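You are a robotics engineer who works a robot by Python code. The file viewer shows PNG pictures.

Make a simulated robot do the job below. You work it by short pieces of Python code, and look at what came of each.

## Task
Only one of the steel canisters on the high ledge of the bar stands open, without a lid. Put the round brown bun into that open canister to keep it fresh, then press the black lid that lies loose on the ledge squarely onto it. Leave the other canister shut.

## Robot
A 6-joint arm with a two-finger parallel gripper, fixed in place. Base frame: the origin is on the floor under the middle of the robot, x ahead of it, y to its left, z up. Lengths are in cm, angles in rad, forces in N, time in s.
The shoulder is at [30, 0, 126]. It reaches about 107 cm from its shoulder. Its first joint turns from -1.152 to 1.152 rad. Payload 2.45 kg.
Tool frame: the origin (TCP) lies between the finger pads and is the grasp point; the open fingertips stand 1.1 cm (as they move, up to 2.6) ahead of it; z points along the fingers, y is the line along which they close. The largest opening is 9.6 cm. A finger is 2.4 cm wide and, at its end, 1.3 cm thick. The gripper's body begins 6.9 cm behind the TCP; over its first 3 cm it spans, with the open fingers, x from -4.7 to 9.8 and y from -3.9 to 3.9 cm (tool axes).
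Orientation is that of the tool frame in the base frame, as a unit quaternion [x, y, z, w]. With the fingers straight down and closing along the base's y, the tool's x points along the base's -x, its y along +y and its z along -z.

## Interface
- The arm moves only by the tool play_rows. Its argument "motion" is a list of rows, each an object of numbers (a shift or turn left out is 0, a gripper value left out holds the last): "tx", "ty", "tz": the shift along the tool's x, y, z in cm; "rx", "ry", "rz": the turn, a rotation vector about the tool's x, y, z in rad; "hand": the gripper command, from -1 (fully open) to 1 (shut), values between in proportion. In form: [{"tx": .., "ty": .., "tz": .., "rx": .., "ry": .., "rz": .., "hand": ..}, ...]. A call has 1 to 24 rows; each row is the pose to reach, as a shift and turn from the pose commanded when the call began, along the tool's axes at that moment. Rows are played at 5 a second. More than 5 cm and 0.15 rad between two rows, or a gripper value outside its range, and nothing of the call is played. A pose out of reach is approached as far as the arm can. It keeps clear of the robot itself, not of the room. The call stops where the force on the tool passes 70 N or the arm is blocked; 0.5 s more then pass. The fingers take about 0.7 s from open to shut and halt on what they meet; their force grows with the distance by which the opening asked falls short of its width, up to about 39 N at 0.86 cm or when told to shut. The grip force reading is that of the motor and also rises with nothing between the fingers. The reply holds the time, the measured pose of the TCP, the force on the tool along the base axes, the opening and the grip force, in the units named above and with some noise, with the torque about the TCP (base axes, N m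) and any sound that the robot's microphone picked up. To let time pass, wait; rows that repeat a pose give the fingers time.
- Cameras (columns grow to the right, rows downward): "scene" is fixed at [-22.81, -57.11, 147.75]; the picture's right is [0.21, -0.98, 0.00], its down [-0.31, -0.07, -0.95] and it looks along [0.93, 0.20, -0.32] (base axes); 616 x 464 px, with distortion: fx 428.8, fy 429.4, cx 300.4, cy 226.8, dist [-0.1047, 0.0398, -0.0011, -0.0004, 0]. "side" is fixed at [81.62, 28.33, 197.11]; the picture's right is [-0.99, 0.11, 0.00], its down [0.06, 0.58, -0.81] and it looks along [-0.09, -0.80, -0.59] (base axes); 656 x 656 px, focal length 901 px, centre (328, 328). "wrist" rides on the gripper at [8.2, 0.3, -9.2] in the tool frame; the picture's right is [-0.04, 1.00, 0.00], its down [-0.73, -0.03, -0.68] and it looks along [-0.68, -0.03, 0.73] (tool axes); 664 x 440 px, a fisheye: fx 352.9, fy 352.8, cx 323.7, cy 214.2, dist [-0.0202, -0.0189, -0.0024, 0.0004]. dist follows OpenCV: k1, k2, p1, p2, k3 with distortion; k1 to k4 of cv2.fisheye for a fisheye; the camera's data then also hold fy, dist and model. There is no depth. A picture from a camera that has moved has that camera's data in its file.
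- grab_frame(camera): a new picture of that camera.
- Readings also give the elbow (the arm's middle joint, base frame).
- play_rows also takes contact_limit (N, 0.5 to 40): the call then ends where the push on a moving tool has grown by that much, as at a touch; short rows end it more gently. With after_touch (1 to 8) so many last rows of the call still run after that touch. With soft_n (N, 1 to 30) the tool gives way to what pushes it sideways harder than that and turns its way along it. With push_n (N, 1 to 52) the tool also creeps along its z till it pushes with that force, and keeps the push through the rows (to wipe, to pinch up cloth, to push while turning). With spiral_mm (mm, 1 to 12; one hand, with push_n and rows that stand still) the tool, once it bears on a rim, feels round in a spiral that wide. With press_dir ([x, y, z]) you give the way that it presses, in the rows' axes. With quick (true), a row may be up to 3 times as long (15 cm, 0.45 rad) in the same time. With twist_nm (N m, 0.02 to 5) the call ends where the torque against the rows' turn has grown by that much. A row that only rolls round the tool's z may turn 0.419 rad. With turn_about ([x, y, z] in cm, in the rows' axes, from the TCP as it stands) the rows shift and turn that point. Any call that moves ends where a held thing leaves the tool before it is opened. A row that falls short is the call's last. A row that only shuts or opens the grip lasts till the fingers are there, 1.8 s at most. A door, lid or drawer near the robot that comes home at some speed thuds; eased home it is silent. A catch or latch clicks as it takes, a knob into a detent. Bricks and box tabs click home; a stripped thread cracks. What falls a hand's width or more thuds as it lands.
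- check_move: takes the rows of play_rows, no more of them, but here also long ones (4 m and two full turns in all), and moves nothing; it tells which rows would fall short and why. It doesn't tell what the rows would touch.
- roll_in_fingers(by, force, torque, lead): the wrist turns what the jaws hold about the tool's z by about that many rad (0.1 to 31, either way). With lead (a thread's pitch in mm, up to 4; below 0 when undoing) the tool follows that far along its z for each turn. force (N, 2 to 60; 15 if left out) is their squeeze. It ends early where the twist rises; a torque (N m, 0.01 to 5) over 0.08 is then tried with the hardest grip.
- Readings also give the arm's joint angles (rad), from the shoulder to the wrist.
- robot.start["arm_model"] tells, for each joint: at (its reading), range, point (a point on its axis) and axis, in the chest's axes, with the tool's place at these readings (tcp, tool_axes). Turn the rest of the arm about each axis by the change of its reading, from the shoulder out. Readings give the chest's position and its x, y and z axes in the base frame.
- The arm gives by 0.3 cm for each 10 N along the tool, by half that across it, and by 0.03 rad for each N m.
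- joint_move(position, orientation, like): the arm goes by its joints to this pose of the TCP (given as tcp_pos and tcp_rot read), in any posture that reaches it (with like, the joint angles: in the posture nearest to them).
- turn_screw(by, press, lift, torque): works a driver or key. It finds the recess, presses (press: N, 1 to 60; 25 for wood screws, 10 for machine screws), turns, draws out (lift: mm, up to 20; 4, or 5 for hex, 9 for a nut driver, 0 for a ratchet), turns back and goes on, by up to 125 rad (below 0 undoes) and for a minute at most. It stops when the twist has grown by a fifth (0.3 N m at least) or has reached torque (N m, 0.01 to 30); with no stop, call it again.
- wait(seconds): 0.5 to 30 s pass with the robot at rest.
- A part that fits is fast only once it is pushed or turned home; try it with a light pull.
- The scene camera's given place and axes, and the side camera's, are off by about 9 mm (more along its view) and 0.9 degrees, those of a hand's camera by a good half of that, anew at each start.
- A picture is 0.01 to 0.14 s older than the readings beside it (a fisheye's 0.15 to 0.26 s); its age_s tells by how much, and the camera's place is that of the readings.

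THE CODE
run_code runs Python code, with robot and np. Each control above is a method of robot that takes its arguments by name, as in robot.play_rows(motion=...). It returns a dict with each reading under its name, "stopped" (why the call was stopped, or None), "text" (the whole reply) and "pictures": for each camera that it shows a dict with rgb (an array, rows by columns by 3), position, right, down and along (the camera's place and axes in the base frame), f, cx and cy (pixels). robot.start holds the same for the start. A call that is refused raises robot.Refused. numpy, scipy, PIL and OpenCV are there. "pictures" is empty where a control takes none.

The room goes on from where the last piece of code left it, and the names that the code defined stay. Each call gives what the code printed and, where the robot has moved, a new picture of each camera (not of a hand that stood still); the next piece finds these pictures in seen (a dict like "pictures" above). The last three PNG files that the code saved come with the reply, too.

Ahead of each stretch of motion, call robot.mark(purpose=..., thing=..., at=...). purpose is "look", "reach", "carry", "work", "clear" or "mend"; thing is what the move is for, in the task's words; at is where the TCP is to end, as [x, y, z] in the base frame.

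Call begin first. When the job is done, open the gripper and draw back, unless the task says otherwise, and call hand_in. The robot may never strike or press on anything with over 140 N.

Request:
begin()

```text
The code runs in /workdir/runs/start0.
time_s: 0.0
tcp_pos: [60.32, 9.93, 67.41]
tcp_rot: [0.0, 1.0, 0.0, 0.0]
wrist_force: [0.7, 0.5, 0.1]
ft_torque: [-0.01, 0.02, 0.0]
width: 9.59
gripper_force: 0.0
joint angles: [-0.319, -0.251, 0.0, 2.126, 0.0, -1.873, 0.321]
elbow: [23.52, -2.06, 81.94]
chest position: [30.24, -0.01, 125.73]
chest axes: [[1.0, 0.0, -0.0016], [0.0, 1.0, -0.0002], [0.0016, 0.0002, 1.0]]
at 0 s; pictures: scene, wrist, side
```

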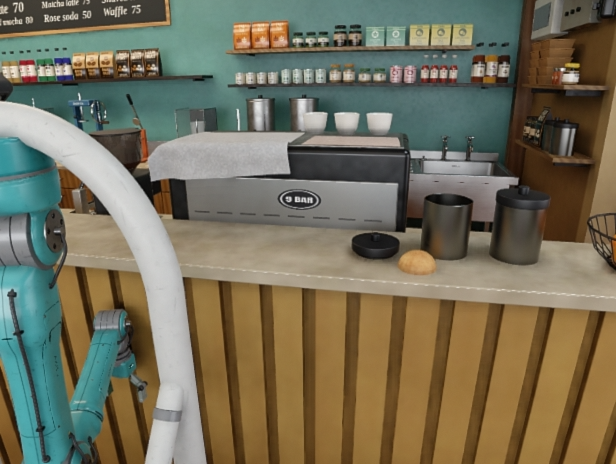

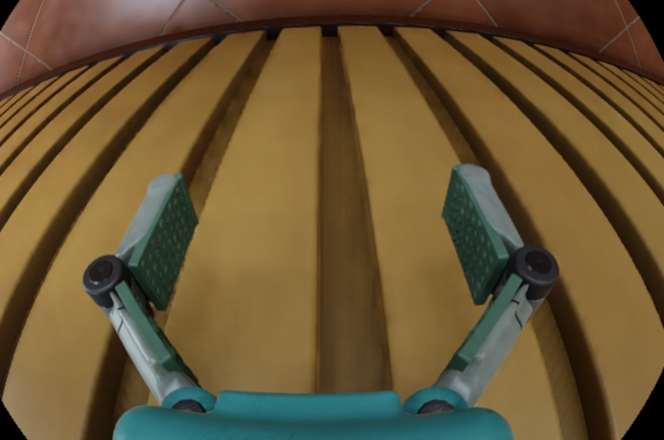

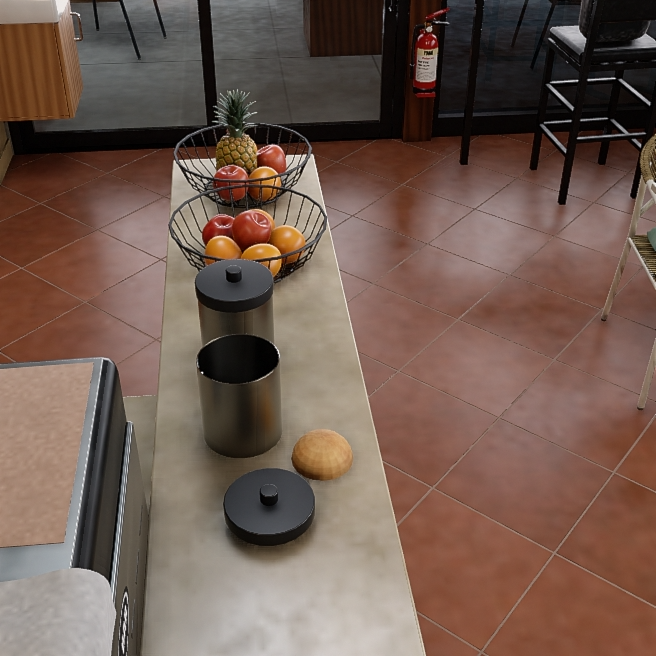

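```python
import numpy as np, cv2
from PIL import Image
s=robot.start
print(s.keys())
print(s['arm_model'])
for k,p in s['pictures'].items():
    print(k,{a:b for a,b in p.items() if a!='rgb'})
def crop(p,box,sc,name):
    im=Image.fromarray(p['rgb']).crop(box); im=im.resize((int(im.width*sc),int(im.height*sc)),Image.LANCZOS); im.save(name)
crop(s['pictures']['scene'],(330,165,580,315),5,'a.png')
crop(s['pictures']['side'],(160,240,400,560),4,'b.png')
```

```text
dict_keys(['stopped', 'text', 'time_s', 'tcp_pos', 'tcp_rot', 'wrist_force', 'ft_torque', 'width', 'gripper_force', 'joint angles', 'elbow', 'chest position', 'chest axes', 'pictures', 'arm_model'])
{'at': [-0.32009, -0.2508, 0.0, 2.12511, 0.0, -1.87326, 0.32044], 'range': [[-1.11701, 1.11701], [-1.46608, 2.16421], [0.0, 0.0], [0.03491, 2.56563], [-2.86234, 2.86234], [-2.00713, 2.00713], [-3.00197, 3.00197]], 'point': [[-0.21, -0.02, 10.08], [-0.2, -0.02, 0.08], [-3.32, -1.06, -12.86], [-6.84, -2.24, -44.07], [5.77, 1.94, -44.2], [30.08, 10.0, -36.13], [30.09, 10.01, -43.13]], 'axis': [[0.0016, 0.0002, -1.0], [0.3147, -0.9492, 0.0003], [0.0, 0.0, 0.0], [0.3147, -0.9492, 0.0003], [0.9053, 0.3003, 0.3004], [0.3147, -0.9492, 0.0003], [0.0026, 0.0005, -1.0]], 'slides': [False, False, False, False, False, False, False], 'tcp': [30.13, 10.01, -58.29], 'tool_axes': [[-1.0, 0.0004, -0.0026], [0.0004, 1.0, 0.0005], [0.0026, 0.0005, -1.0]]}
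scene {'position': array([-22.81, -57.11, 147.75]), 'right': array([ 0.2062, -0.9785,  0.    ]), 'down': array([-0.3093, -0.0652, -0.9487]), 'along': array([ 0.9284,  0.1956, -0.316 ]), 'f': 428.8, 'cx': 300.4, 'cy': 226.8, 'fy': 429.4, 'dist': array([-0.1047,  0.0398, -0.0011, -0.0004,  0.    ]), 'model': 'radial', 'age_s': 0.074}
wrist {'position': array([52.16, 10.36, 76.77]), 'right': array([0.0404, 0.9992, 0.001 ]), 'down': array([ 0.7341, -0.0303,  0.6784]), 'along': array([ 0.6778, -0.0267, -0.7347]), 'f': 352.9, 'cx': 323.7, 'cy': 214.2, 'fy': 352.8, 'dist': array([-0.0202, -0.0189, -0.0024,  0.0004]), 'model': 'fisheye', 'age_s': 0.236}
side {'position': array([ 81.62,  28.33, 197.11]), 'right': array([-0.994 ,  0.1098,  0.    ]), 'down': array([ 0.0645,  0.584 , -0.8092]), 'along': array([-0.0889, -0.8043, -0.5876]), 'f': 901.2, 'cx': 328.0, 'cy': 328.0, 'age_s': 0.092}
at 0 s; pictures: a.png, b.png
```

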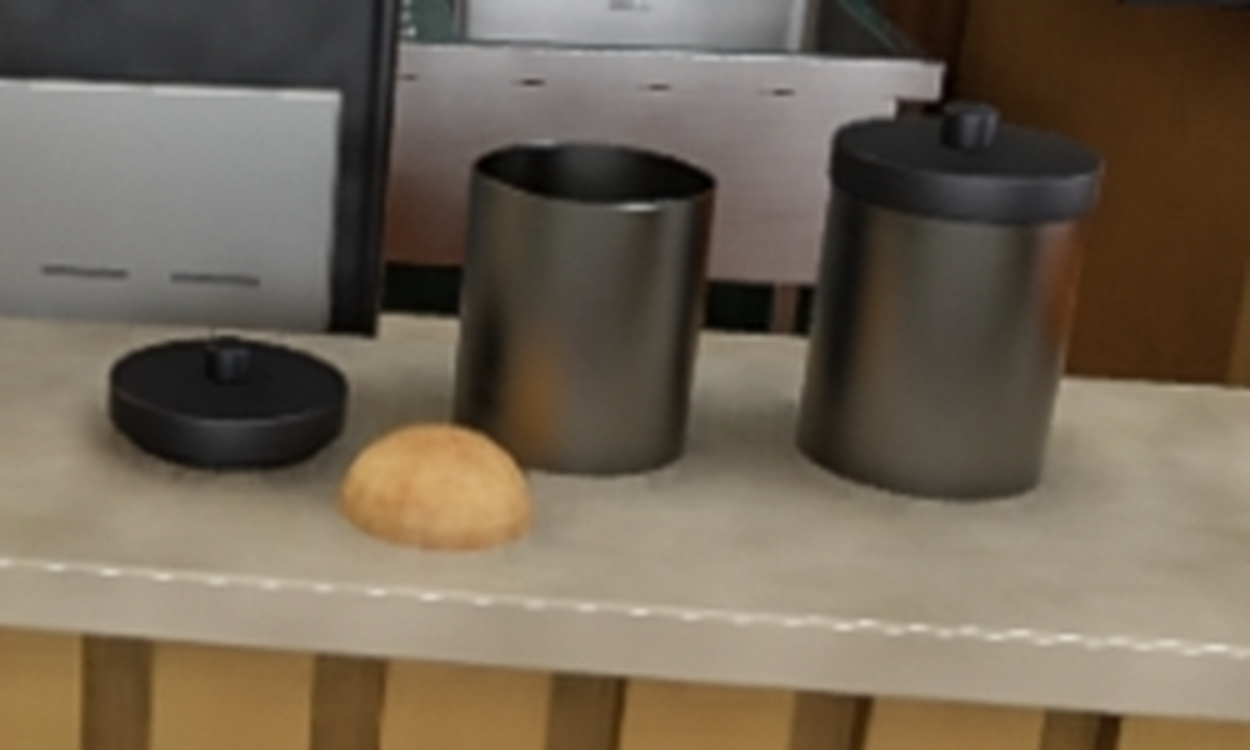

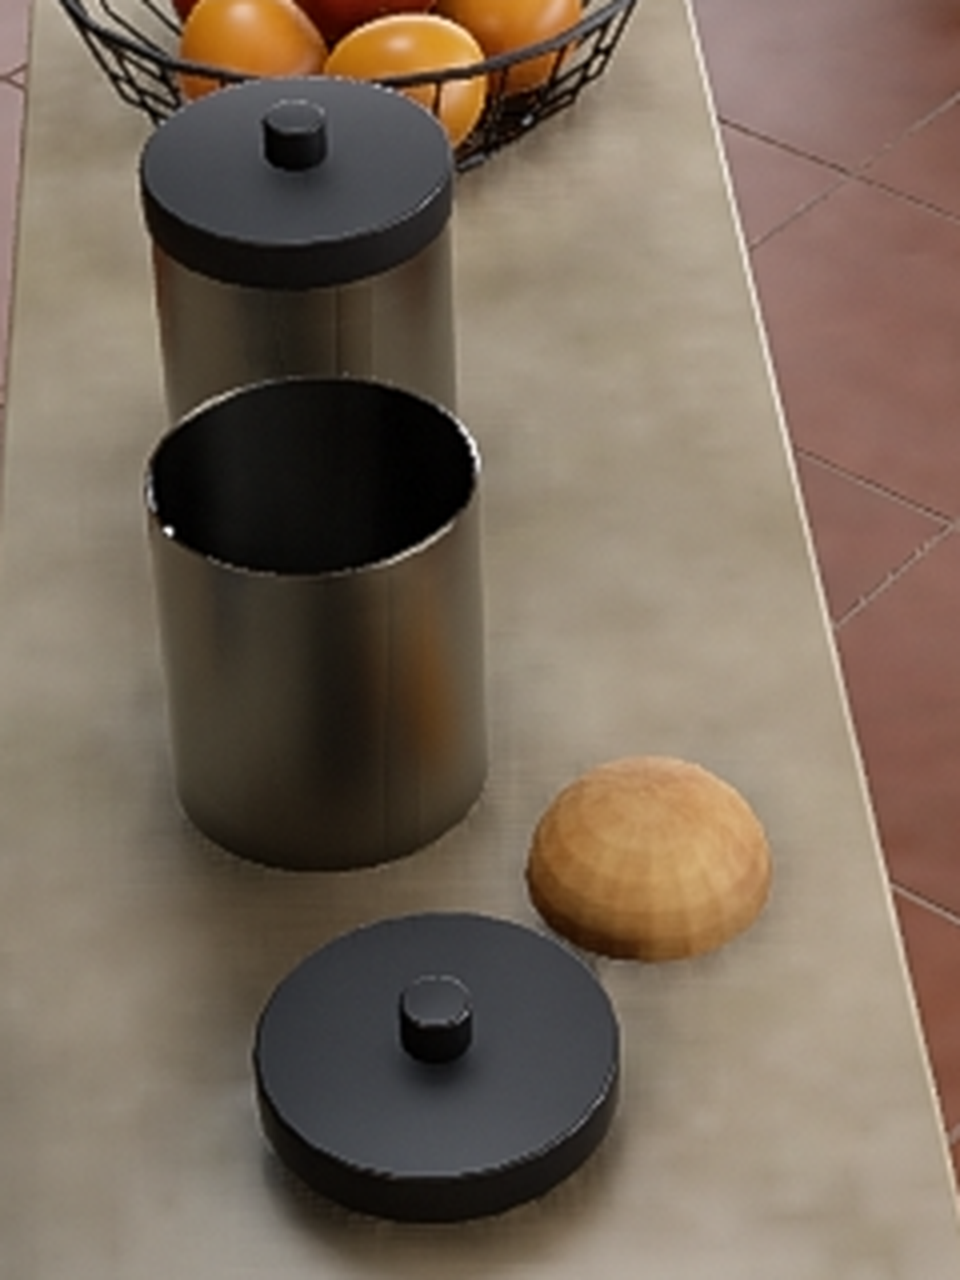

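```python
from scipy.spatial.transform import Rotation as Rot, Slerp
from scipy.optimize import least_squares
np.set_printoptions(precision=3,suppress=True)
def Kof(p): return np.array([[p['f'],0,p['cx']],[0,p.get('fy',p['f']),p['cy']],[0,0,1.]])
def Rof(p): return np.array([p['right'],p['down'],p['along']],float)
def ray(p,uv):
    uv=np.array(uv,float).reshape(-1,1,2)
    if p.get('model')=='fisheye': n=cv2.fisheye.undistortPoints(uv,Kof(p),np.array(p['dist'],float))
    else: n=cv2.undistortPoints(uv,Kof(p),np.array(p.get('dist',np.zeros(5)),float))
    n=n.reshape(-1,2); d=np.c_[n,np.ones(len(n))]@Rof(p)
    d/=np.linalg.norm(d,axis=1,keepdims=True)
    return d[0] if len(d)==1 else d
def proj(p,X):
    X=np.array(X,float).reshape(-1,3); c=(X-p['position'])@Rof(p).T
    if p.get('model')=='fisheye':
        uv,_=cv2.fisheye.projectPoints(c.reshape(-1,1,3),np.zeros(3),np.zeros(3),Kof(p),np.array(p['dist'],float))
    else: uv,_=cv2.projectPoints(c,np.zeros(3),np.zeros(3),Kof(p),np.array(p.get('dist',np.zeros(5)),float))
    return uv.reshape(-1,2)
def tri(obs):
    A=np.zeros((3,3));b=np.zeros(3)
    for p,uv in obs:
        d=ray(p,uv);M=np.eye(3)-np.outer(d,d);A+=M;b+=M@p['position']
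    X=np.linalg.solve(A,b)
    return X,[np.linalg.norm(np.cross(X-p['position'],ray(p,uv))) for p,uv in obs]
def onz(p,uv,z):
    d=ray(p,uv);return p['position']+d*(z-p['position'][2])/d[2]
sc=s['pictures']['scene'];sd=s['pictures']['side']
A=lambda x,y:(330+x/5-.5,165+y/5-.5)
B=lambda x,y:(160+x/4-.5,240+y/4-.5)
print('lid knob top',tri([(sc,A(228,345)),(sd,B(436,1000))]))
print('lid top',tri([(sc,A(228,378)),(sd,B(436,1040))]))
print('open rim',tri([(sc,A(594,174)),(sd,B(313,472))]))
print('shut knob top',tri([(sc,A(971,110)),(sd,B(295,117))]))
print('bun',tri([(sc,A(437,490)),(sd,B(650,862))]))
for z in (107,108,109,110):
  print(z,[onz(sd,u,z) for u in [(424,652),(333,245),(313,156),(143,652),(168,245)]], [onz(sc,u,z) for u in [A(0,563),A(1250,652),(80,254),A(0,318),A(1250,385)]])
```

```text
lid knob top (array([ 80.34 , -54.336, 111.92 ]), [np.float64(0.3467768714916097), np.float64(0.34677687149161834)])
lid top (array([ 80.428, -54.392, 110.089]), [np.float64(0.4009205804120745), np.float64(0.4009205804120922)])
open rim (array([ 83.279, -71.539, 120.809]), [np.float64(0.5797059446942716), np.float64(0.5797059446942874)])
shut knob top (array([ 83.186, -88.683, 124.808]), [np.float64(0.7630409206298825), np.float64(0.7630409206299186)])
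bun (array([ 72.421, -64.427, 107.948]), [np.float64(0.6537436804628066), np.float64(0.6537436804628323)])
107 [array([ 64.019, -31.432, 107.   ]), array([  63.995, -122.267,  107.   ]), array([  64.007, -162.556,  107.   ]), array([ 95.809, -34.943, 107.   ]), array([  95.957, -125.798,  107.   ])] [array([ 63.582, -45.537, 107.   ]), array([ 64.697, -98.464, 107.   ]), array([ 63.364,  19.177, 107.   ]), array([ 97.501, -40.63 , 107.   ]), array([ 100.146, -111.859,  107.   ])]
108 [array([ 64.215, -30.768, 108.   ]), array([  64.19 , -120.596,  108.   ]), array([  64.202, -160.437,  108.   ]), array([ 95.652, -34.241, 108.   ]), array([  95.798, -124.087,  108.   ])] [array([ 61.462, -45.821, 108.   ]), array([ 62.55 , -97.449, 108.   ]), array([ 61.249,  17.305, 108.   ]), array([ 94.549, -41.034, 108.   ]), array([  97.128, -110.516,  108.   ])]
109 [array([ 64.41 , -30.105, 109.   ]), array([  64.386, -118.924,  109.   ]), array([  64.398, -158.319,  109.   ]), array([ 95.494, -33.539, 109.   ]), array([  95.639, -122.377,  109.   ])] [array([ 59.342, -46.105, 109.   ]), array([ 60.402, -96.434, 109.   ]), array([ 59.134,  15.433, 109.   ]), array([ 91.596, -41.439, 109.   ]), array([  94.111, -109.172,  109.   ])]
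110 [array([ 64.605, -29.442, 110.   ]), array([  64.582, -117.253,  110.   ]), array([  64.593, -156.201,  110.   ]), array([ 95.337, -32.837, 110.   ]), array([  95.48 , -120.666,  110.   ])] [array([ 57.222, -46.389, 110.   ]), array([ 58.255, -95.419, 110.   ]), array([ 57.02 ,  13.561, 110.   ]), array([ 88.644, -41.843, 110.   ]), array([  91.094, -107.829,  110.   ])]
at 0 s; pictures: none, as the robot has not moved
```

```python
def grab(cam,n=6):
    ims=[]
    for i in range(n):
        r=robot.grab_frame(camera=cam); p=r['pictures'][cam]; ims.append(p['rgb'].astype(float))
    p=dict(p); p['rgbf']=np.mean(ims,0); p['rgb']=np.clip(p['rgbf']+.5,0,255).astype(np.uint8)
    p['tcp_pos']=r.get('tcp_pos');p['tcp_rot']=r.get('tcp_rot');p['width']=r.get('width')
    return p
sc0=grab('scene');sd0=grab('side');wr0=grab('wrist',3)
print(sc0['tcp_pos'])
from PIL import ImageDraw
def show(p,box,k,name,curves=(),gamma=1.0,pts=()):
    a=(255*(p['rgb']/255.)**gamma).astype(np.uint8)
    im=Image.fromarray(a).crop(box); im=im.resize((int(im.width*k),int(im.height*k)),Image.BICUBIC)
    d=ImageDraw.Draw(im)
    for c,col in curves:
        for u in c:
            x=(u[0]+.5-box[0])*k;y=(u[1]+.5-box[1])*k
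            d.ellipse([x-1,y-1,x+1,y+1],fill=col)
    im.save(name)
def circ(c,r,n=72):
    t=np.linspace(0,2*np.pi,n,endpoint=False);return np.c_[c[0]+r*np.cos(t),c[1]+r*np.sin(t),np.full(n,c[2])]
def dia(p,u1,u2,X):
    a=np.arccos(ray(p,u1)@ray(p,u2));return 2*np.sin(a/2)*np.linalg.norm(np.array(X)-p['position'])
print('can',dia(sd,B(143,485),B(483,460),[83.3,-71.5,120.8]),dia(sc,A(470,165),A(718,183),[83.3,-71.5,120.8]))
print('lid',dia(sd,B(253,1055),B(620,1035),[80.4,-54.4,110]),dia(sc,A(108,378),A(349,385),[80.4,-54.4,110]))
print('lid2',dia(sd,B(139,170),B(454,155),[83.2,-88.7,123]),dia(sc,A(831,145),A(1102,168),[83.2,-88.7,123]))
print('knob',dia(sd,B(399,1010),B(473,1010),[80.4,-54.4,112]))
print('bun',dia(sd,B(526,875),B(773,865),[72.4,-64.4,108]),dia(sc,A(340,495),A(534,510),[72.4,-64.4,108]))
show(sd0,(180,320,370,560),5,'b.png',gamma=.7)
show(sc0,(340,180,490,285),8,'a.png',gamma=.7)
show(sc0,(0,280,200,464),5,'c.png',gamma=.7)
```

```text
None
can 11.745533494490044 11.825152340831345
lid 11.95731625852779 12.094636006601254
lid2 11.96362636329152 12.096076182134833
knob 2.387132823402367
bun 8.746795522096175 8.899987873283218
at 0 s; pictures: b.png, a.png, c.png
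```

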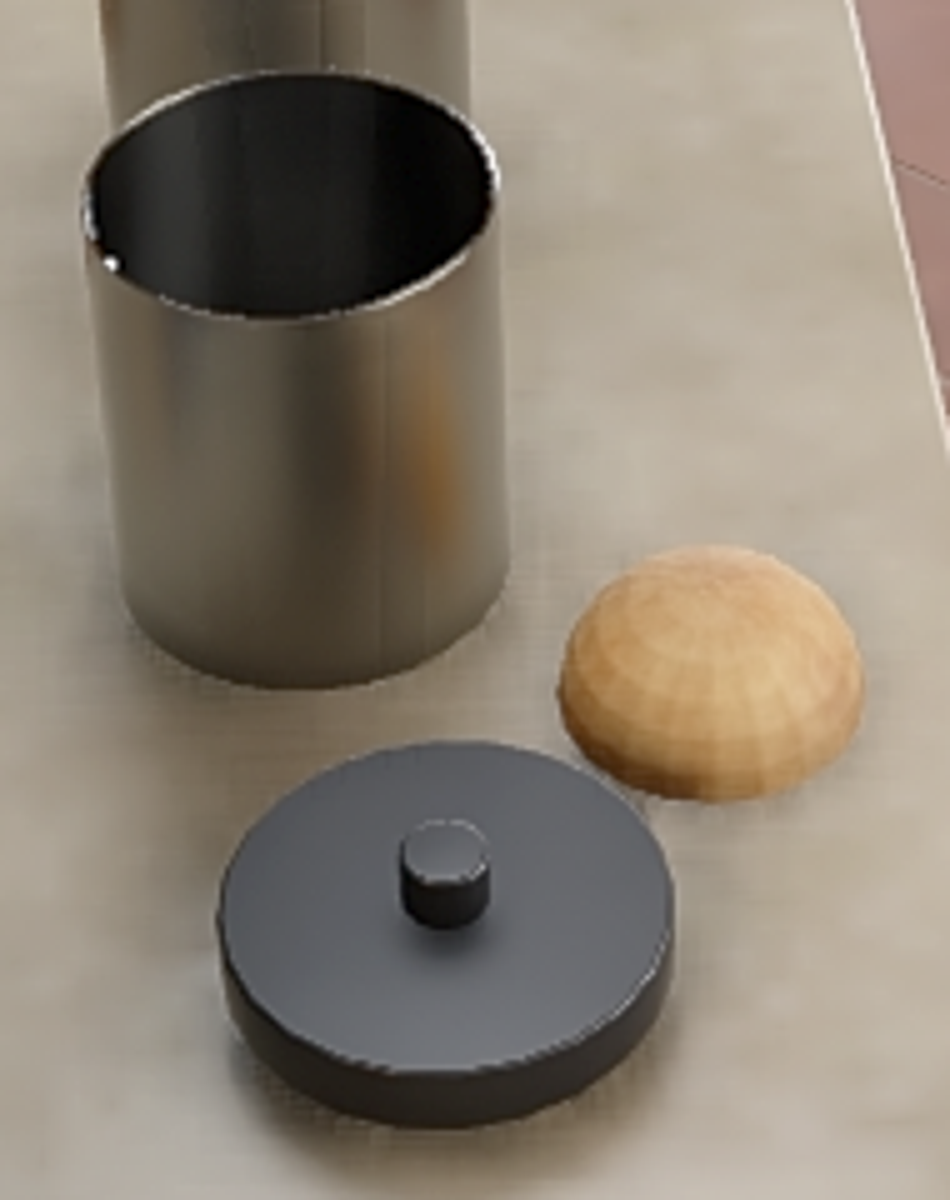

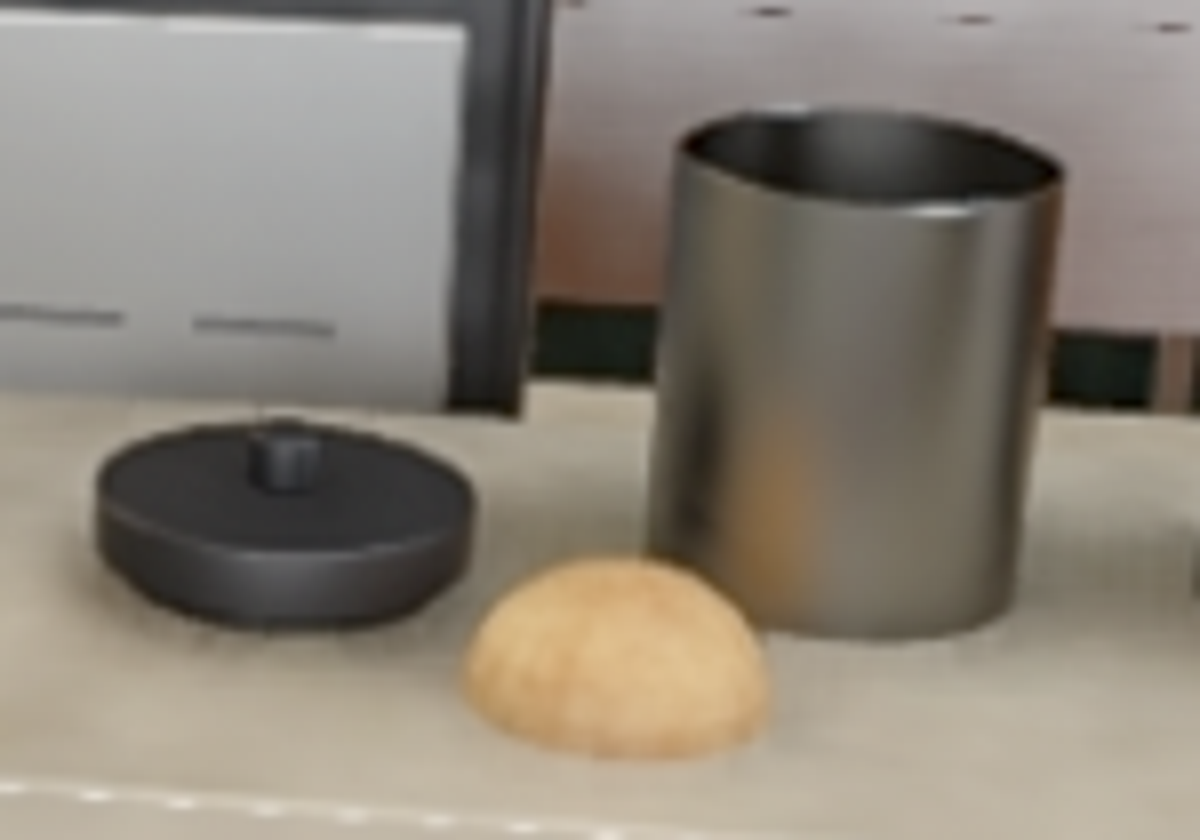

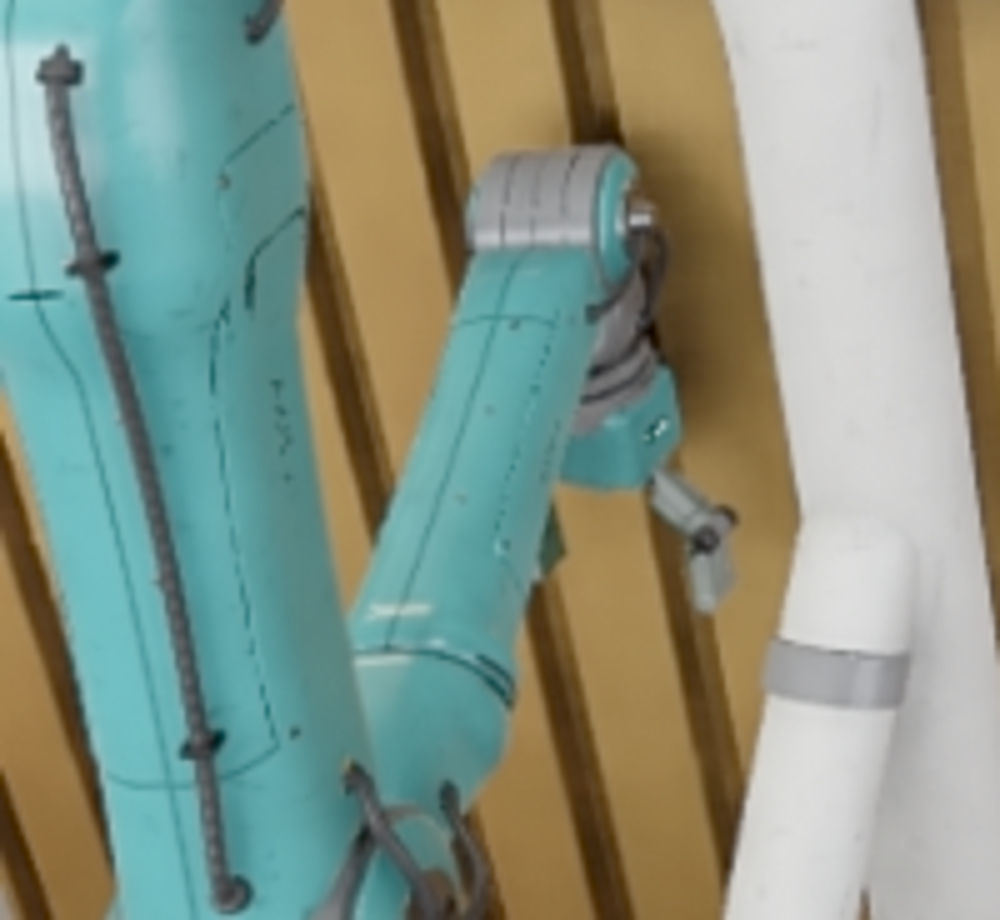

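```python
am=s['arm_model']; CP=np.array(s['chest position']); CA=np.array(s['chest axes']).T
q_at=np.array(am['at']); rng=np.array(am['range'])
def fk(q):
    R=np.eye(3);t=np.zeros(3);P=[]
    for i in range(7):
        p=np.array(am['point'][i]);a=np.array(am['axis'][i]);P.append(CP+CA@(R@p+t))
        if np.linalg.norm(a)>0:
            Ri=Rot.from_rotvec(a/np.linalg.norm(a)*(q[i]-q_at[i])).as_matrix()
            t=t+R@(p-Ri@p);R=R@Ri
    return CP+CA@(R@np.array(am['tcp'])+t),Rot.from_matrix(CA@R@np.array(am['tool_axes']).T),np.array(P)
idx=[0,1,3,4,5,6]
def ik(p,R,q0):
    def f(x):
        q=np.zeros(7);q[idx]=x;pp,RR,_=fk(q);return np.r_[pp-p,30*(RR*R.inv()).as_rotvec()]
    r=least_squares(f,np.clip(np.array(q0)[idx],rng[idx,0]+1e-4,rng[idx,1]-1e-4),bounds=(rng[idx,0],rng[idx,1]))
    q=np.zeros(7);q[idx]=r.x;return q,np.linalg.norm(r.fun)
Rdown=Rot.from_quat([0,1,0,0])
def ori(az,th): return Rot.from_euler('z',az,degrees=True)*Rot.from_euler('y',-th,degrees=True)*Rdown
def azof(p): return np.degrees(np.arctan2(p[1],p[0]-30))
qs=np.array(s['joint angles']);print(fk(qs)[0])
for nm,tip,ah in [('bun',[72.4,-64.4,107.7],1.4),('bun up',[72.4,-64.4,124],1.4),('can',[83.3,-71.5,122],1.4),('lid',[80.4,-54.4,110.7],2.5),('lid up',[80.4,-54.4,127],2.5),('lidcan',[83.3,-71.5,127],2.5)]:
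    for th in (20,25,30):
        R=ori(azof(tip),th);p=np.array(tip)-ah*R.apply([0,0,1])
        q,e=ik(p,R,[.95,1.1,0,1.1,0,-1.7,0]);print(nm,th,q,round(e,2),fk(q)[2][3])
print('bar foot',[onz(wr0,u,0) for u in [(300,19),(150,40),(500,35)]],[onz(wr0,u,10) for u in [(300,28)]])
def onx(p,uv,x):
    d=ray(p,uv);return p['position']+d*(x-p['position'][0])/d[0]
print('ledge under',onx(sc0,A(600,672),64),onx(sc0,A(600,610),64))
print('arch',[onx(sc0,u,30) for u in [(20,120),(100,175),(155,270),(175,370),(185,455)]])
show(wr0,(60,140,600,440),2.4,'a.png')
```

```text
[60.294  9.958 67.418]
bun 20 [ 0.989  0.963  0.     1.411  0.    -2.007 -0.   ] 0.9 [ 51.416 -32.512 103.768]
bun 25 [ 0.989  0.921  0.     1.498  0.    -1.983 -0.   ] 0.0 [ 50.886 -31.705 102.145]
bun 30 [ 0.989  0.876  0.     1.57   0.    -1.922 -0.   ] 0.0 [ 50.273 -30.775 100.447]
bun up 20 [ 0.989  1.275  0.     1.168  0.    -2.007 -0.   ] 5.81 [ 54.103 -36.596 116.77 ]
bun up 25 [ 0.989  1.2    0.     1.329  0.    -2.007 -0.   ] 4.55 [ 53.661 -35.924 113.501]
bun up 30 [ 0.989  1.148  0.     1.446  0.    -2.007 -0.   ] 3.05 [ 53.281 -35.347 111.304]
can 20 [ 0.93   1.538  0.     0.544  0.    -1.732 -0.   ] 0.0 [ 56.703 -35.808 128.434]
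can 25 [ 0.93   1.433  0.     0.757  0.    -1.754 -0.   ] 0.0 [ 56.721 -35.832 123.767]
can 30 [ 0.93   1.356  0.     0.908  0.    -1.74  -0.   ] 0.0 [ 56.548 -35.6   120.334]
lid 20 [ 0.824  0.947  0.     1.511  0.    -2.007 -0.   ] 4.69 [ 56.225 -28.299 103.157]
lid 25 [ 0.824  0.908  0.     1.605  0.    -2.007 -0.   ] 3.02 [ 55.599 -27.623 101.657]
lid 30 [ 0.824  0.876  0.     1.684  0.    -2.007 -0.   ] 1.25 [ 55.066 -27.047 100.478]
lid up 20 [ 0.824  1.306  0.     1.197  0.    -2.007 -0.   ] 9.38 [ 59.964 -32.336 118.142]
lid up 25 [ 0.824  1.212  0.     1.394  0.    -2.007 -0.   ] 8.09 [ 59.337 -31.659 114.013]
lid up 30 [ 0.824  1.155  0.     1.52   0.    -2.007 -0.   ] 6.56 [ 58.835 -31.117 111.586]
lidcan 20 [ 0.93   1.727  0.     0.291  0.    -1.669 -0.   ] 0.0 [ 55.929 -34.769 136.802]
lidcan 25 [ 0.93   1.552  0.     0.658  0.    -1.774 -0.   ] 0.0 [ 56.677 -35.773 129.091]
lidcan 30 [ 0.93   1.461  0.     0.842  0.    -1.779 -0.   ] 0.0 [ 56.745 -35.864 125.025]
bar foot [array([66.454,  4.823,  0.   ]), array([ 66.114, -30.626,   0.   ]), array([68.019, 50.802,  0.   ])] [array([66.413,  5.43 , 10.   ])]
ledge under [ 64.    -71.875 103.997] [ 64.    -71.531 106.947]
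arch [array([ 30.   ,  -3.478, 143.496]), array([ 30.  , -16.26, 135.63]), array([ 30.   , -23.547, 121.358]), array([ 30.   , -24.835, 103.425]), array([ 30.   , -24.506,  84.495])]
at 0 s; pictures: a.png
```

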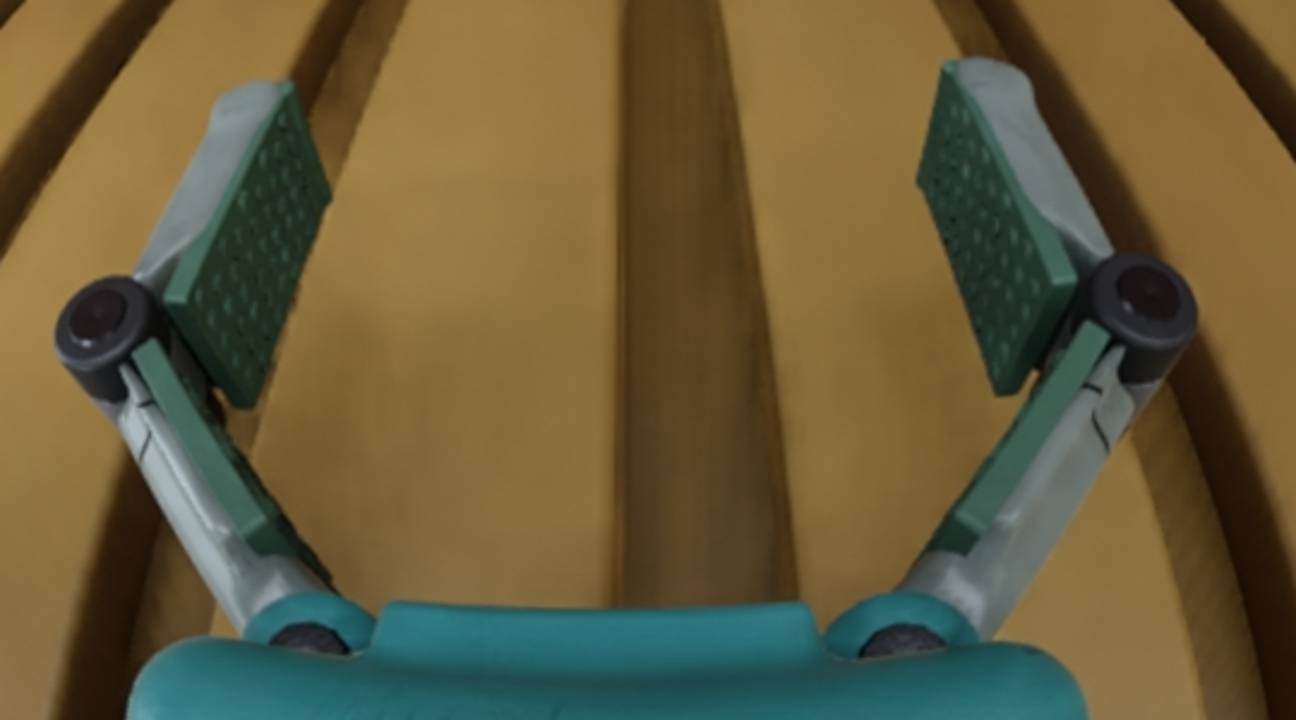

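```python
def seg(a,b,n=20): return np.array(a)+np.linspace(0,1,n)[:,None]*(np.array(b)-np.array(a))
P=fk(qs)[2]
show(sc0,(0,240,200,464),5,'c.png',gamma=.7,curves=[(proj(sc0,seg(P[1],P[3])),'red'),(proj(sc0,seg(P[3],P[4])),'blue'),(proj(sc0,seg(P[4],P[5])),'red'),(proj(sc0,np.array(s['tcp_pos'])+[[0,-5.4,-1.1],[0,5.4,-1.1]]),'red')])
C=lambda x,y:(x/5-.5,280+y/5-.5)
print('fore',dia(sc0,C(352,632),C(515,700),P[4]+(P[5]-P[4])*.1),dia(sc0,C(455,320),C(585,350),P[4]+(P[5]-P[4])*.8))
def boxd(X,lo,hi):
    d=np.maximum(np.array(lo)-X,X-np.array(hi));return np.linalg.norm(np.maximum(d,0),axis=-1)+np.minimum(d.max(-1),0)
def bar(X): return np.minimum(boxd(X,[64,-165,103.5],[96,200,107]),boxd(X,[66.3,-165,0],[96,200,104]))
def archd(X): return np.hypot(X[:,0]-30,X[:,1]+24.7)-2.8
handpts=np.array([[x,y,z] for x in(-1.2,1.2) for y in(-6.2,6.2) for z in (1.1,-3.5)]+[[x,y,z] for x in(-4.7,9.8) for y in(-3.9,3.9) for z in (-6.9,-11)])
def clear(q):
    p,R,P=fk(q);H=p+R.apply(handpts)
    arm=np.r_[seg(P[3],P[4]),seg(P[4],P[5])]
    return bar(arm).min(),bar(seg(P[1],P[3])).min(),bar(H).min(),archd(arm).min(),archd(H).min()
def table(tip,ah,azs,ths):
    for az in azs:
        out=[]
        for th in ths:
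            R=ori(az,th);p=np.array(tip)-ah*R.apply([0,0,1])
            q,e=ik(p,R,[.95,1.1,0,1.1,0,-1.7,0])
            out.append('%d:%s'%(th,'   --          ' if e>.02 else 'c%.1f w%.2f j%.2f'%(clear(q)[0],q[5],q[0])))
        print(az,' | '.join(out))
print('lid');table([80.4,-54.4,110.9],2.5,(-45,-30,-15,0,10,20,30,40),(30,33,36,39,42,45))
print('bun');table([72.4,-64.4,107.7],1.4,(-57,-40,-25,-10,0),(22,25,28,31,34))
print('lidcan');table([83.3,-71.5,127],2.5,(-54,-40,-25,-10,0),(25,30,33,36,39,42))
```

```text
fore 7.4365246696509875 6.356734792231728
lid
-45 30:   --           | 33:   --           | 36:c3.2 w-1.97 j0.83 | 39:c3.4 w-1.93 j0.83 | 42:c3.6 w-1.88 j0.83 | 45:c3.9 w-1.83 j0.84
-30 30:   --           | 33:   --           | 36:c5.1 w-1.98 j0.89 | 39:c5.4 w-1.94 j0.90 | 42:c5.8 w-1.89 j0.91 | 45:c6.1 w-1.84 j0.91
-15 30:   --           | 33:   --           | 36:c6.5 w-2.00 j0.95 | 39:c7.0 w-1.96 j0.96 | 42:c7.4 w-1.91 j0.97 | 45:c7.8 w-1.87 j0.98
0 30:   --           | 33:   --           | 36:   --           | 39:c8.0 w-1.99 j1.00 | 42:c8.4 w-1.95 j1.01 | 45:c8.9 w-1.91 j1.03
10 30:   --           | 33:   --           | 36:   --           | 39:   --           | 42:c8.8 w-1.99 j1.03 | 45:c9.2 w-1.96 j1.05
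20 30:   --           | 33:   --           | 36:   --           | 39:   --           | 42:   --           | 45:c9.3 w-2.01 j1.06
30 30:   --           | 33:   --           | 36:   --           | 39:   --           | 42:   --           | 45:   --          
40 30:   --           | 33:   --           | 36:   --           | 39:   --           | 42:   --           | 45:   --          
bun
-57 22:   --           | 25:c6.9 w-1.98 j0.99 | 28:c7.0 w-1.95 j0.99 | 31:c7.1 w-1.91 j0.99 | 34:c7.1 w-1.87 j0.99
-40 22:   --           | 25:c8.6 w-1.99 j1.03 | 28:c8.8 w-1.95 j1.04 | 31:c9.1 w-1.92 j1.04 | 34:c9.3 w-1.88 j1.05
-25 22:   --           | 25:c9.8 w-2.01 j1.06 | 28:c10.2 w-1.97 j1.07 | 31:c10.6 w-1.94 j1.08 | 34:c11.0 w-1.90 j1.09
-10 22:   --           | 25:   --           | 28:c11.2 w-2.00 j1.10 | 31:c11.7 w-1.97 j1.12 | 34:   --          
0 22:   --           | 25:   --           | 28:   --           | 31:   --           | 34:   --          
lidcan
-54 25:c23.3 w-1.77 j0.93 | 30:c19.4 w-1.78 j0.93 | 33:c17.6 w-1.77 j0.93 | 36:c15.9 w-1.75 j0.93 | 39:c14.5 w-1.73 j0.93 | 42:c13.2 w-1.71 j0.93
-40 25:c24.2 w-1.77 j0.96 | 30:c20.4 w-1.78 j0.97 | 33:c18.7 w-1.77 j0.97 | 36:c17.2 w-1.75 j0.97 | 39:c15.9 w-1.73 j0.98 | 42:c14.8 w-1.71 j0.98
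-25 25:c27.2 w-1.73 j0.99 | 30:c22.9 w-1.76 j1.00 | 33:c21.1 w-1.76 j1.01 | 36:c19.6 w-1.75 j1.02 | 39:c18.4 w-1.73 j1.03 | 42:c17.3 w-1.71 j1.03
-10 25:   --           | 30:c28.0 w-1.71 j1.04 | 33:c25.5 w-1.73 j1.05 | 36:c23.6 w-1.74 j1.06 | 39:c22.2 w-1.73 j1.07 | 42:c21.0 w-1.72 j1.08
0 25:   --           | 30:   --           | 33:   --           | 36:c28.8 w-1.68 j1.07 | 39:c26.5 w-1.70 j1.09 | 42:c24.9 w-1.70 j1.10
at 0 s; pictures: c.png
```

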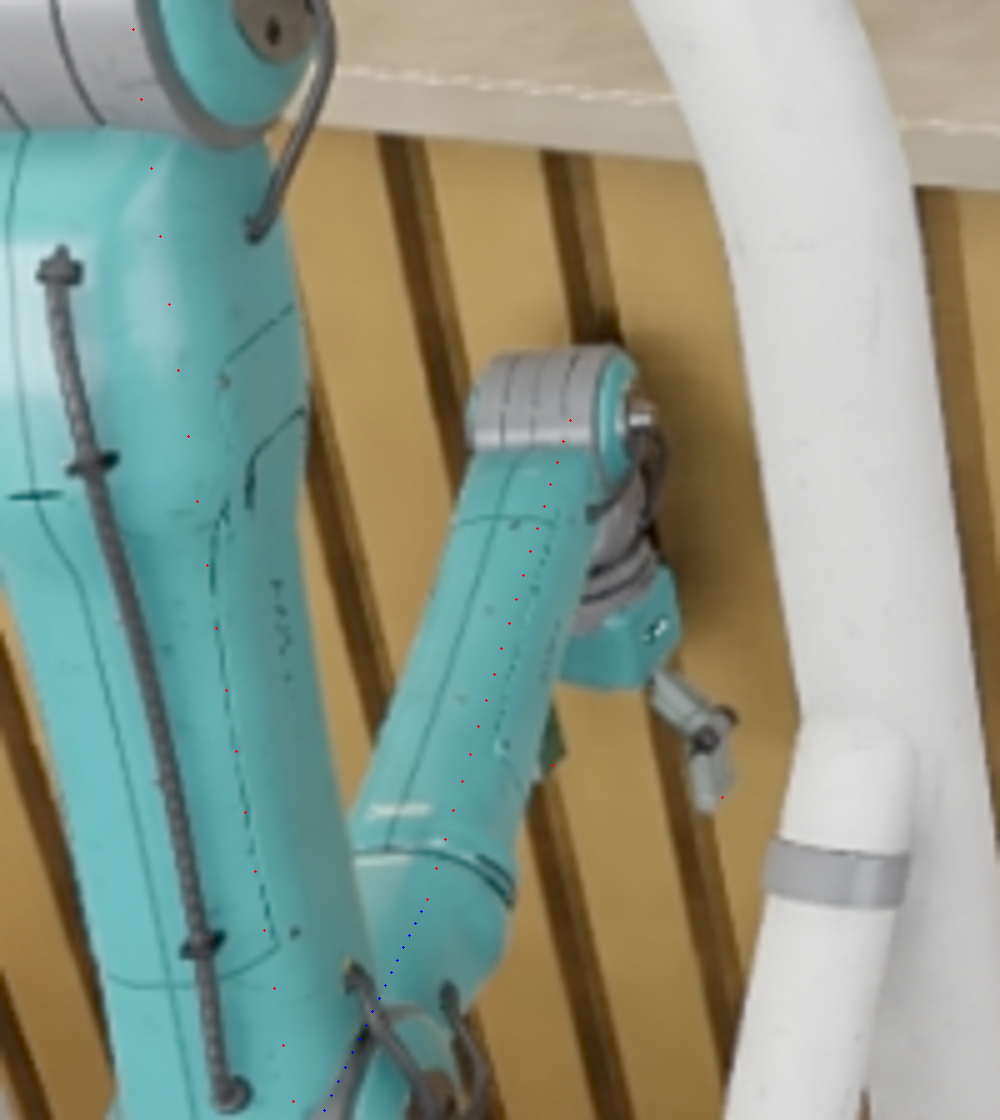

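```python
from scipy.interpolate import CubicSpline
Rpre=ori(-46,44); ppre=np.array([66.5,-58.3,116.0])
qpre,e=ik(ppre,Rpre,[1,.9,0,1.6,0,-1.9,0]);print(qpre,e,clear(qpre))
N=22
def unpack(x):
    Q=np.zeros((N+1,7));Q[0]=qs;Q[-1]=qpre;Q[1:-1,idx]=x.reshape(-1,6);return Q
lin=np.linspace(0,1,N+1)
Q0=qs+lin[:,None]*(qpre-qs)
from scipy.sparse import lil_matrix
def feat(q):
    p,R,P=fk(q);return p,np.array(clear(q))
c0=np.array(clear(qs));print(c0)
def res(x):
    Q=unpack(x);F=[feat(q) for q in Q];Pp=np.array([f[0] for f in F]);Cc=np.array([f[1] for f in F])
    out=[]
    for i in range(1,N):
        want=np.array([8,9,4.5,7,4]);w=min(1,i/4);want=np.minimum(want,c0+(want-c0)*w)
        out.append(np.r_[Pp[i-1]-2*Pp[i]+Pp[i+1],25*(Q[i-1]-2*Q[i]+Q[i+1])[idx],.12*(Pp[i+1]-Pp[i]),2*np.maximum(0,want-Cc[i])])
    return np.concatenate(out)
m=17;S=lil_matrix(((N-1)*m,(N-1)*6))
for i in range(N-1): S[i*m:(i+1)*m,max(0,i-1)*6:min(N-1,i+2)*6]=1
lo=np.tile(rng[idx,0]+.05,N-1);hi=np.tile(rng[idx,1]-.05,N-1)
r=least_squares(res,np.clip(Q0[1:-1,idx].ravel(),lo+1e-3,hi-1e-3),bounds=(lo,hi),jac_sparsity=S,max_nfev=60)
Q1=unpack(r.x)
for q in Q1:
    p,R,_=fk(q);print(q[idx].round(2),p.round(1),np.round(clear(q),1),round(np.degrees(np.arccos(-R.apply([0,0,1])[2]))))
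```

```text
[ 1.071  0.787  0.     1.949  0.202 -1.979 -0.114] 3.918816984911482e-14 (np.float64(13.051658654629641), np.float64(18.539205267969038), np.float64(7.375136175076676), np.float64(14.634532225955542), np.float64(32.04798850964224))
[ 6.04  36.41   1.311 20.619 34.155]
[-0.32 -0.25  2.13  0.   -1.87  0.32] [60.3 10.  67.4] [ 6.  36.4  1.3 20.6 34.2] 0
[-0.21 -0.3   2.21 -0.06 -1.9   0.3 ] [59.3  4.9 69.1] [ 7.5 37.1  2.1 21.3 30.4] 4
[-0.1  -0.34  2.28 -0.13 -1.91  0.29] [58.2  0.1 70.9] [ 8.9 37.5  2.9 21.7 27. ] 7
[ 0.01 -0.36  2.34 -0.2  -1.93  0.27] [57.1 -4.5 72.9] [10.2 37.7  3.7 21.9 24. ] 11
[ 0.13 -0.36  2.39 -0.27 -1.93  0.26] [56.2 -9.  75.1] [11.2 37.7  4.5 21.7 21.3] 15
[ 0.25 -0.35  2.43 -0.33 -1.93  0.25] [ 55.3 -13.3  77.3] [11.  37.6  5.2 21.1 19. ] 19
[ 0.36 -0.32  2.46 -0.38 -1.93  0.23] [ 54.6 -17.5  79.8] [10.8 37.2  5.9 20.3 16.9] 23
[ 0.46 -0.28  2.49 -0.43 -1.93  0.22] [ 53.9 -21.6  82.4] [10.8 36.6  6.7 19.3 15.3] 27
[ 0.56 -0.22  2.5  -0.47 -1.93  0.21] [ 53.2 -25.5  85.1] [11.2 35.8  7.2 18.2 13.9] 31
[ 0.64 -0.15  2.51 -0.49 -1.92  0.2 ] [ 52.6 -29.3  87.9] [11.6 34.9  7.5 17.  12.8] 34
[ 0.72 -0.08  2.52 -0.5  -1.91  0.18] [ 52.1 -32.9  90.9] [12.1 33.8  6.9 15.8 12.3] 38
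[ 0.79 -0.01  2.52 -0.5  -1.91  0.17] [ 51.7 -36.2  94. ] [13.  32.6  7.3 14.6 12.3] 41
[ 0.85  0.07  2.51 -0.49 -1.9   0.15] [ 51.4 -39.3  97.1] [14.4 31.3  7.5 13.5 12.4] 44
[ 0.9   0.15  2.5  -0.46 -1.9   0.14] [ 51.3 -42.1 100.3] [15.5 29.6  6.5 12.5 12.8] 47
[ 0.95  0.23  2.49 -0.42 -1.89  0.12] [ 51.5 -44.6 103.4] [16.3 28.   6.2 11.6 13.7] 50
[ 0.99  0.31  2.46 -0.37 -1.89  0.1 ] [ 52.  -47.  106.3] [16.7 26.6  5.6 10.9 14.9] 52
[ 1.02  0.38  2.43 -0.31 -1.9   0.08] [ 52.9 -49.1 108.9] [16.8 25.5  5.1 10.2 16.5] 54
[ 1.04  0.46  2.38 -0.25 -1.9   0.05] [ 54.3 -51.1 111.1] [16.6 24.4  4.4 10.  18.4] 54
[ 1.05  0.52  2.32 -0.17 -1.91  0.02] [ 56.2 -52.9 112.8] [16.1 23.4  4.5 10.3 20.7] 54
[ 1.06  0.59  2.25 -0.09 -1.92 -0.01] [ 58.6 -54.5 114. ] [15.4 22.4  5.2 11.1 23.3] 52
[ 1.06  0.66  2.16  0.   -1.94 -0.04] [ 61.2 -55.9 114.9] [14.6 21.5  6.1 12.1 26.1] 50
[ 1.07  0.72  2.06  0.1  -1.96 -0.08] [ 63.9 -57.2 115.5] [13.8 20.1  6.7 13.3 29. ] 47
[ 1.07  0.79  1.95  0.2  -1.98 -0.11] [ 66.5 -58.3 116. ] [13.1 18.5  7.4 14.6 32. ] 44
at 0 s; pictures: none, as the robot has not moved
```

```python
cmd={'p':np.array(s['tcp_pos']),'R':Rot.from_quat(s['tcp_rot']),'q':qs}
def mkrows(poses,hands=None):
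    rows=[]
    for i,(p,R) in enumerate(poses):
        t=cmd['R'].inv().apply(np.array(p)-cmd['p']);w=(cmd['R'].inv()*R).as_rotvec()
        row=dict(tx=t[0],ty=t[1],tz=t[2],rx=w[0],ry=w[1],rz=w[2])
        if hands is not None and hands[i] is not None: row['hand']=hands[i]
        rows.append({k:float(v) for k,v in row.items()})
    return rows
def steps(poses):
    L=[(cmd['p'],cmd['R'])]+list(poses)
    return np.array([[np.linalg.norm(np.array(b[0])-a[0]),(a[1].inv()*b[1]).magnitude()] for a,b in zip(L,L[1:])])
log=[]
def play(poses,hands=None,**kw):
    r=robot.play_rows(motion=mkrows(poses,hands),**kw);log.append(r)
    print(r['text'])
    if r['stopped'] is None and not any(k in kw for k in('push_n','soft_n')): cmd['p']=np.array(poses[-1][0],float);cmd['R']=poses[-1][1]
    else: cmd['p']=np.array(r['tcp_pos']);cmd['R']=Rot.from_quat(r['tcp_rot'])
    cmd['q']=np.array(r['joint angles'])
    print('err',np.array(r['tcp_pos'])-poses[-1][0],(Rot.from_quat(r['tcp_rot'])*poses[-1][1].inv()).as_rotvec())
    return r
cs=CubicSpline(lin,Q1);u=np.linspace(0,1,300);D=[fk(cs(x))[:2] for x in u]
dl=np.r_[0,np.cumsum([max(np.linalg.norm(b[0]-a[0])/5,(a[1].inv()*b[1]).magnitude()/.15) for a,b in zip(D,D[1:])])];print(dl[-1])
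w=np.ones(24);w[:2]=[.45,.8];w[-5:]=[.9,.8,.7,.55,.35];tt=np.cumsum(w)/w.sum()*dl[-1]
poses=[fk(cs(x))[:2] for x in np.interp(tt,dl,u)]
print(steps(poses).max(0))
c=robot.check_move(motion=mkrows(poses));print(c['text'])
```

```text
19.25891758529843
[4.468 0.134]
every row is in reach
at 0 s; pictures: scene, wrist, side
```

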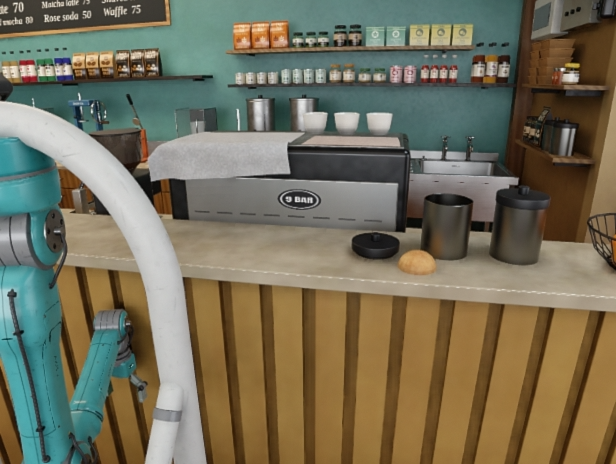

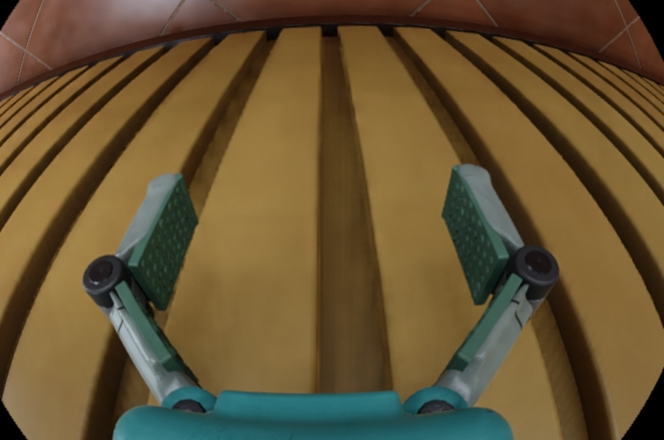

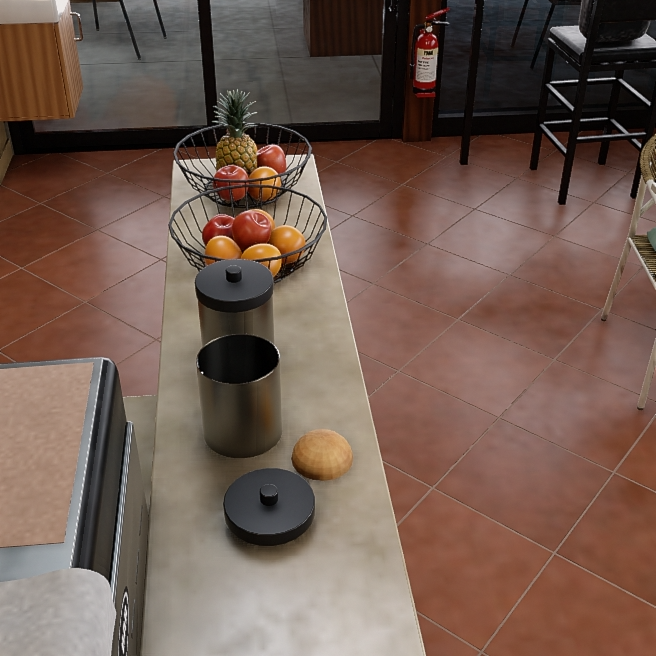

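```python
robot.mark(purpose='reach',thing='round brown bun',at=[float(x) for x in ppre])
r1=play(poses,[-1]*24)
sc1=grab('scene');sd1=grab('side');wr1=grab('wrist')
show(wr1,(0,0,664,440),2,'a.png',gamma=.8)
show(sd1,(260,280,500,520),5,'b.png',gamma=.8)
show(sc1,(300,140,480,290),7,'c.png',gamma=.8)
```

```text
time_s: 5.9
tcp_pos: [66.34, -58.07, 116.29]
tcp_rot: [0.361, 0.854, -0.146, 0.345]
wrist_force: [0.3, 0.2, 0.1]
ft_torque: [-0.01, -0.07, -0.02]
width: 9.59
gripper_force: 0.1
joint angles: [1.075, 0.789, 0.0, 1.96, 0.206, -1.99, -0.115]
elbow: [46.34, -30.3, 97.44]
joints allow a turn about the tool's z of: [2.967, -2.793]
chest position: [30.26, -0.14, 125.87]
chest axes: [[1.0, 0.0, -0.0017], [0.0, 1.0, 0.0008], [0.0017, -0.0008, 1.0]]
err [-0.16  0.23  0.29] [-0.     0.     0.003]
at 6 s; pictures: scene, wrist, side, a.png, b.png, c.png
```

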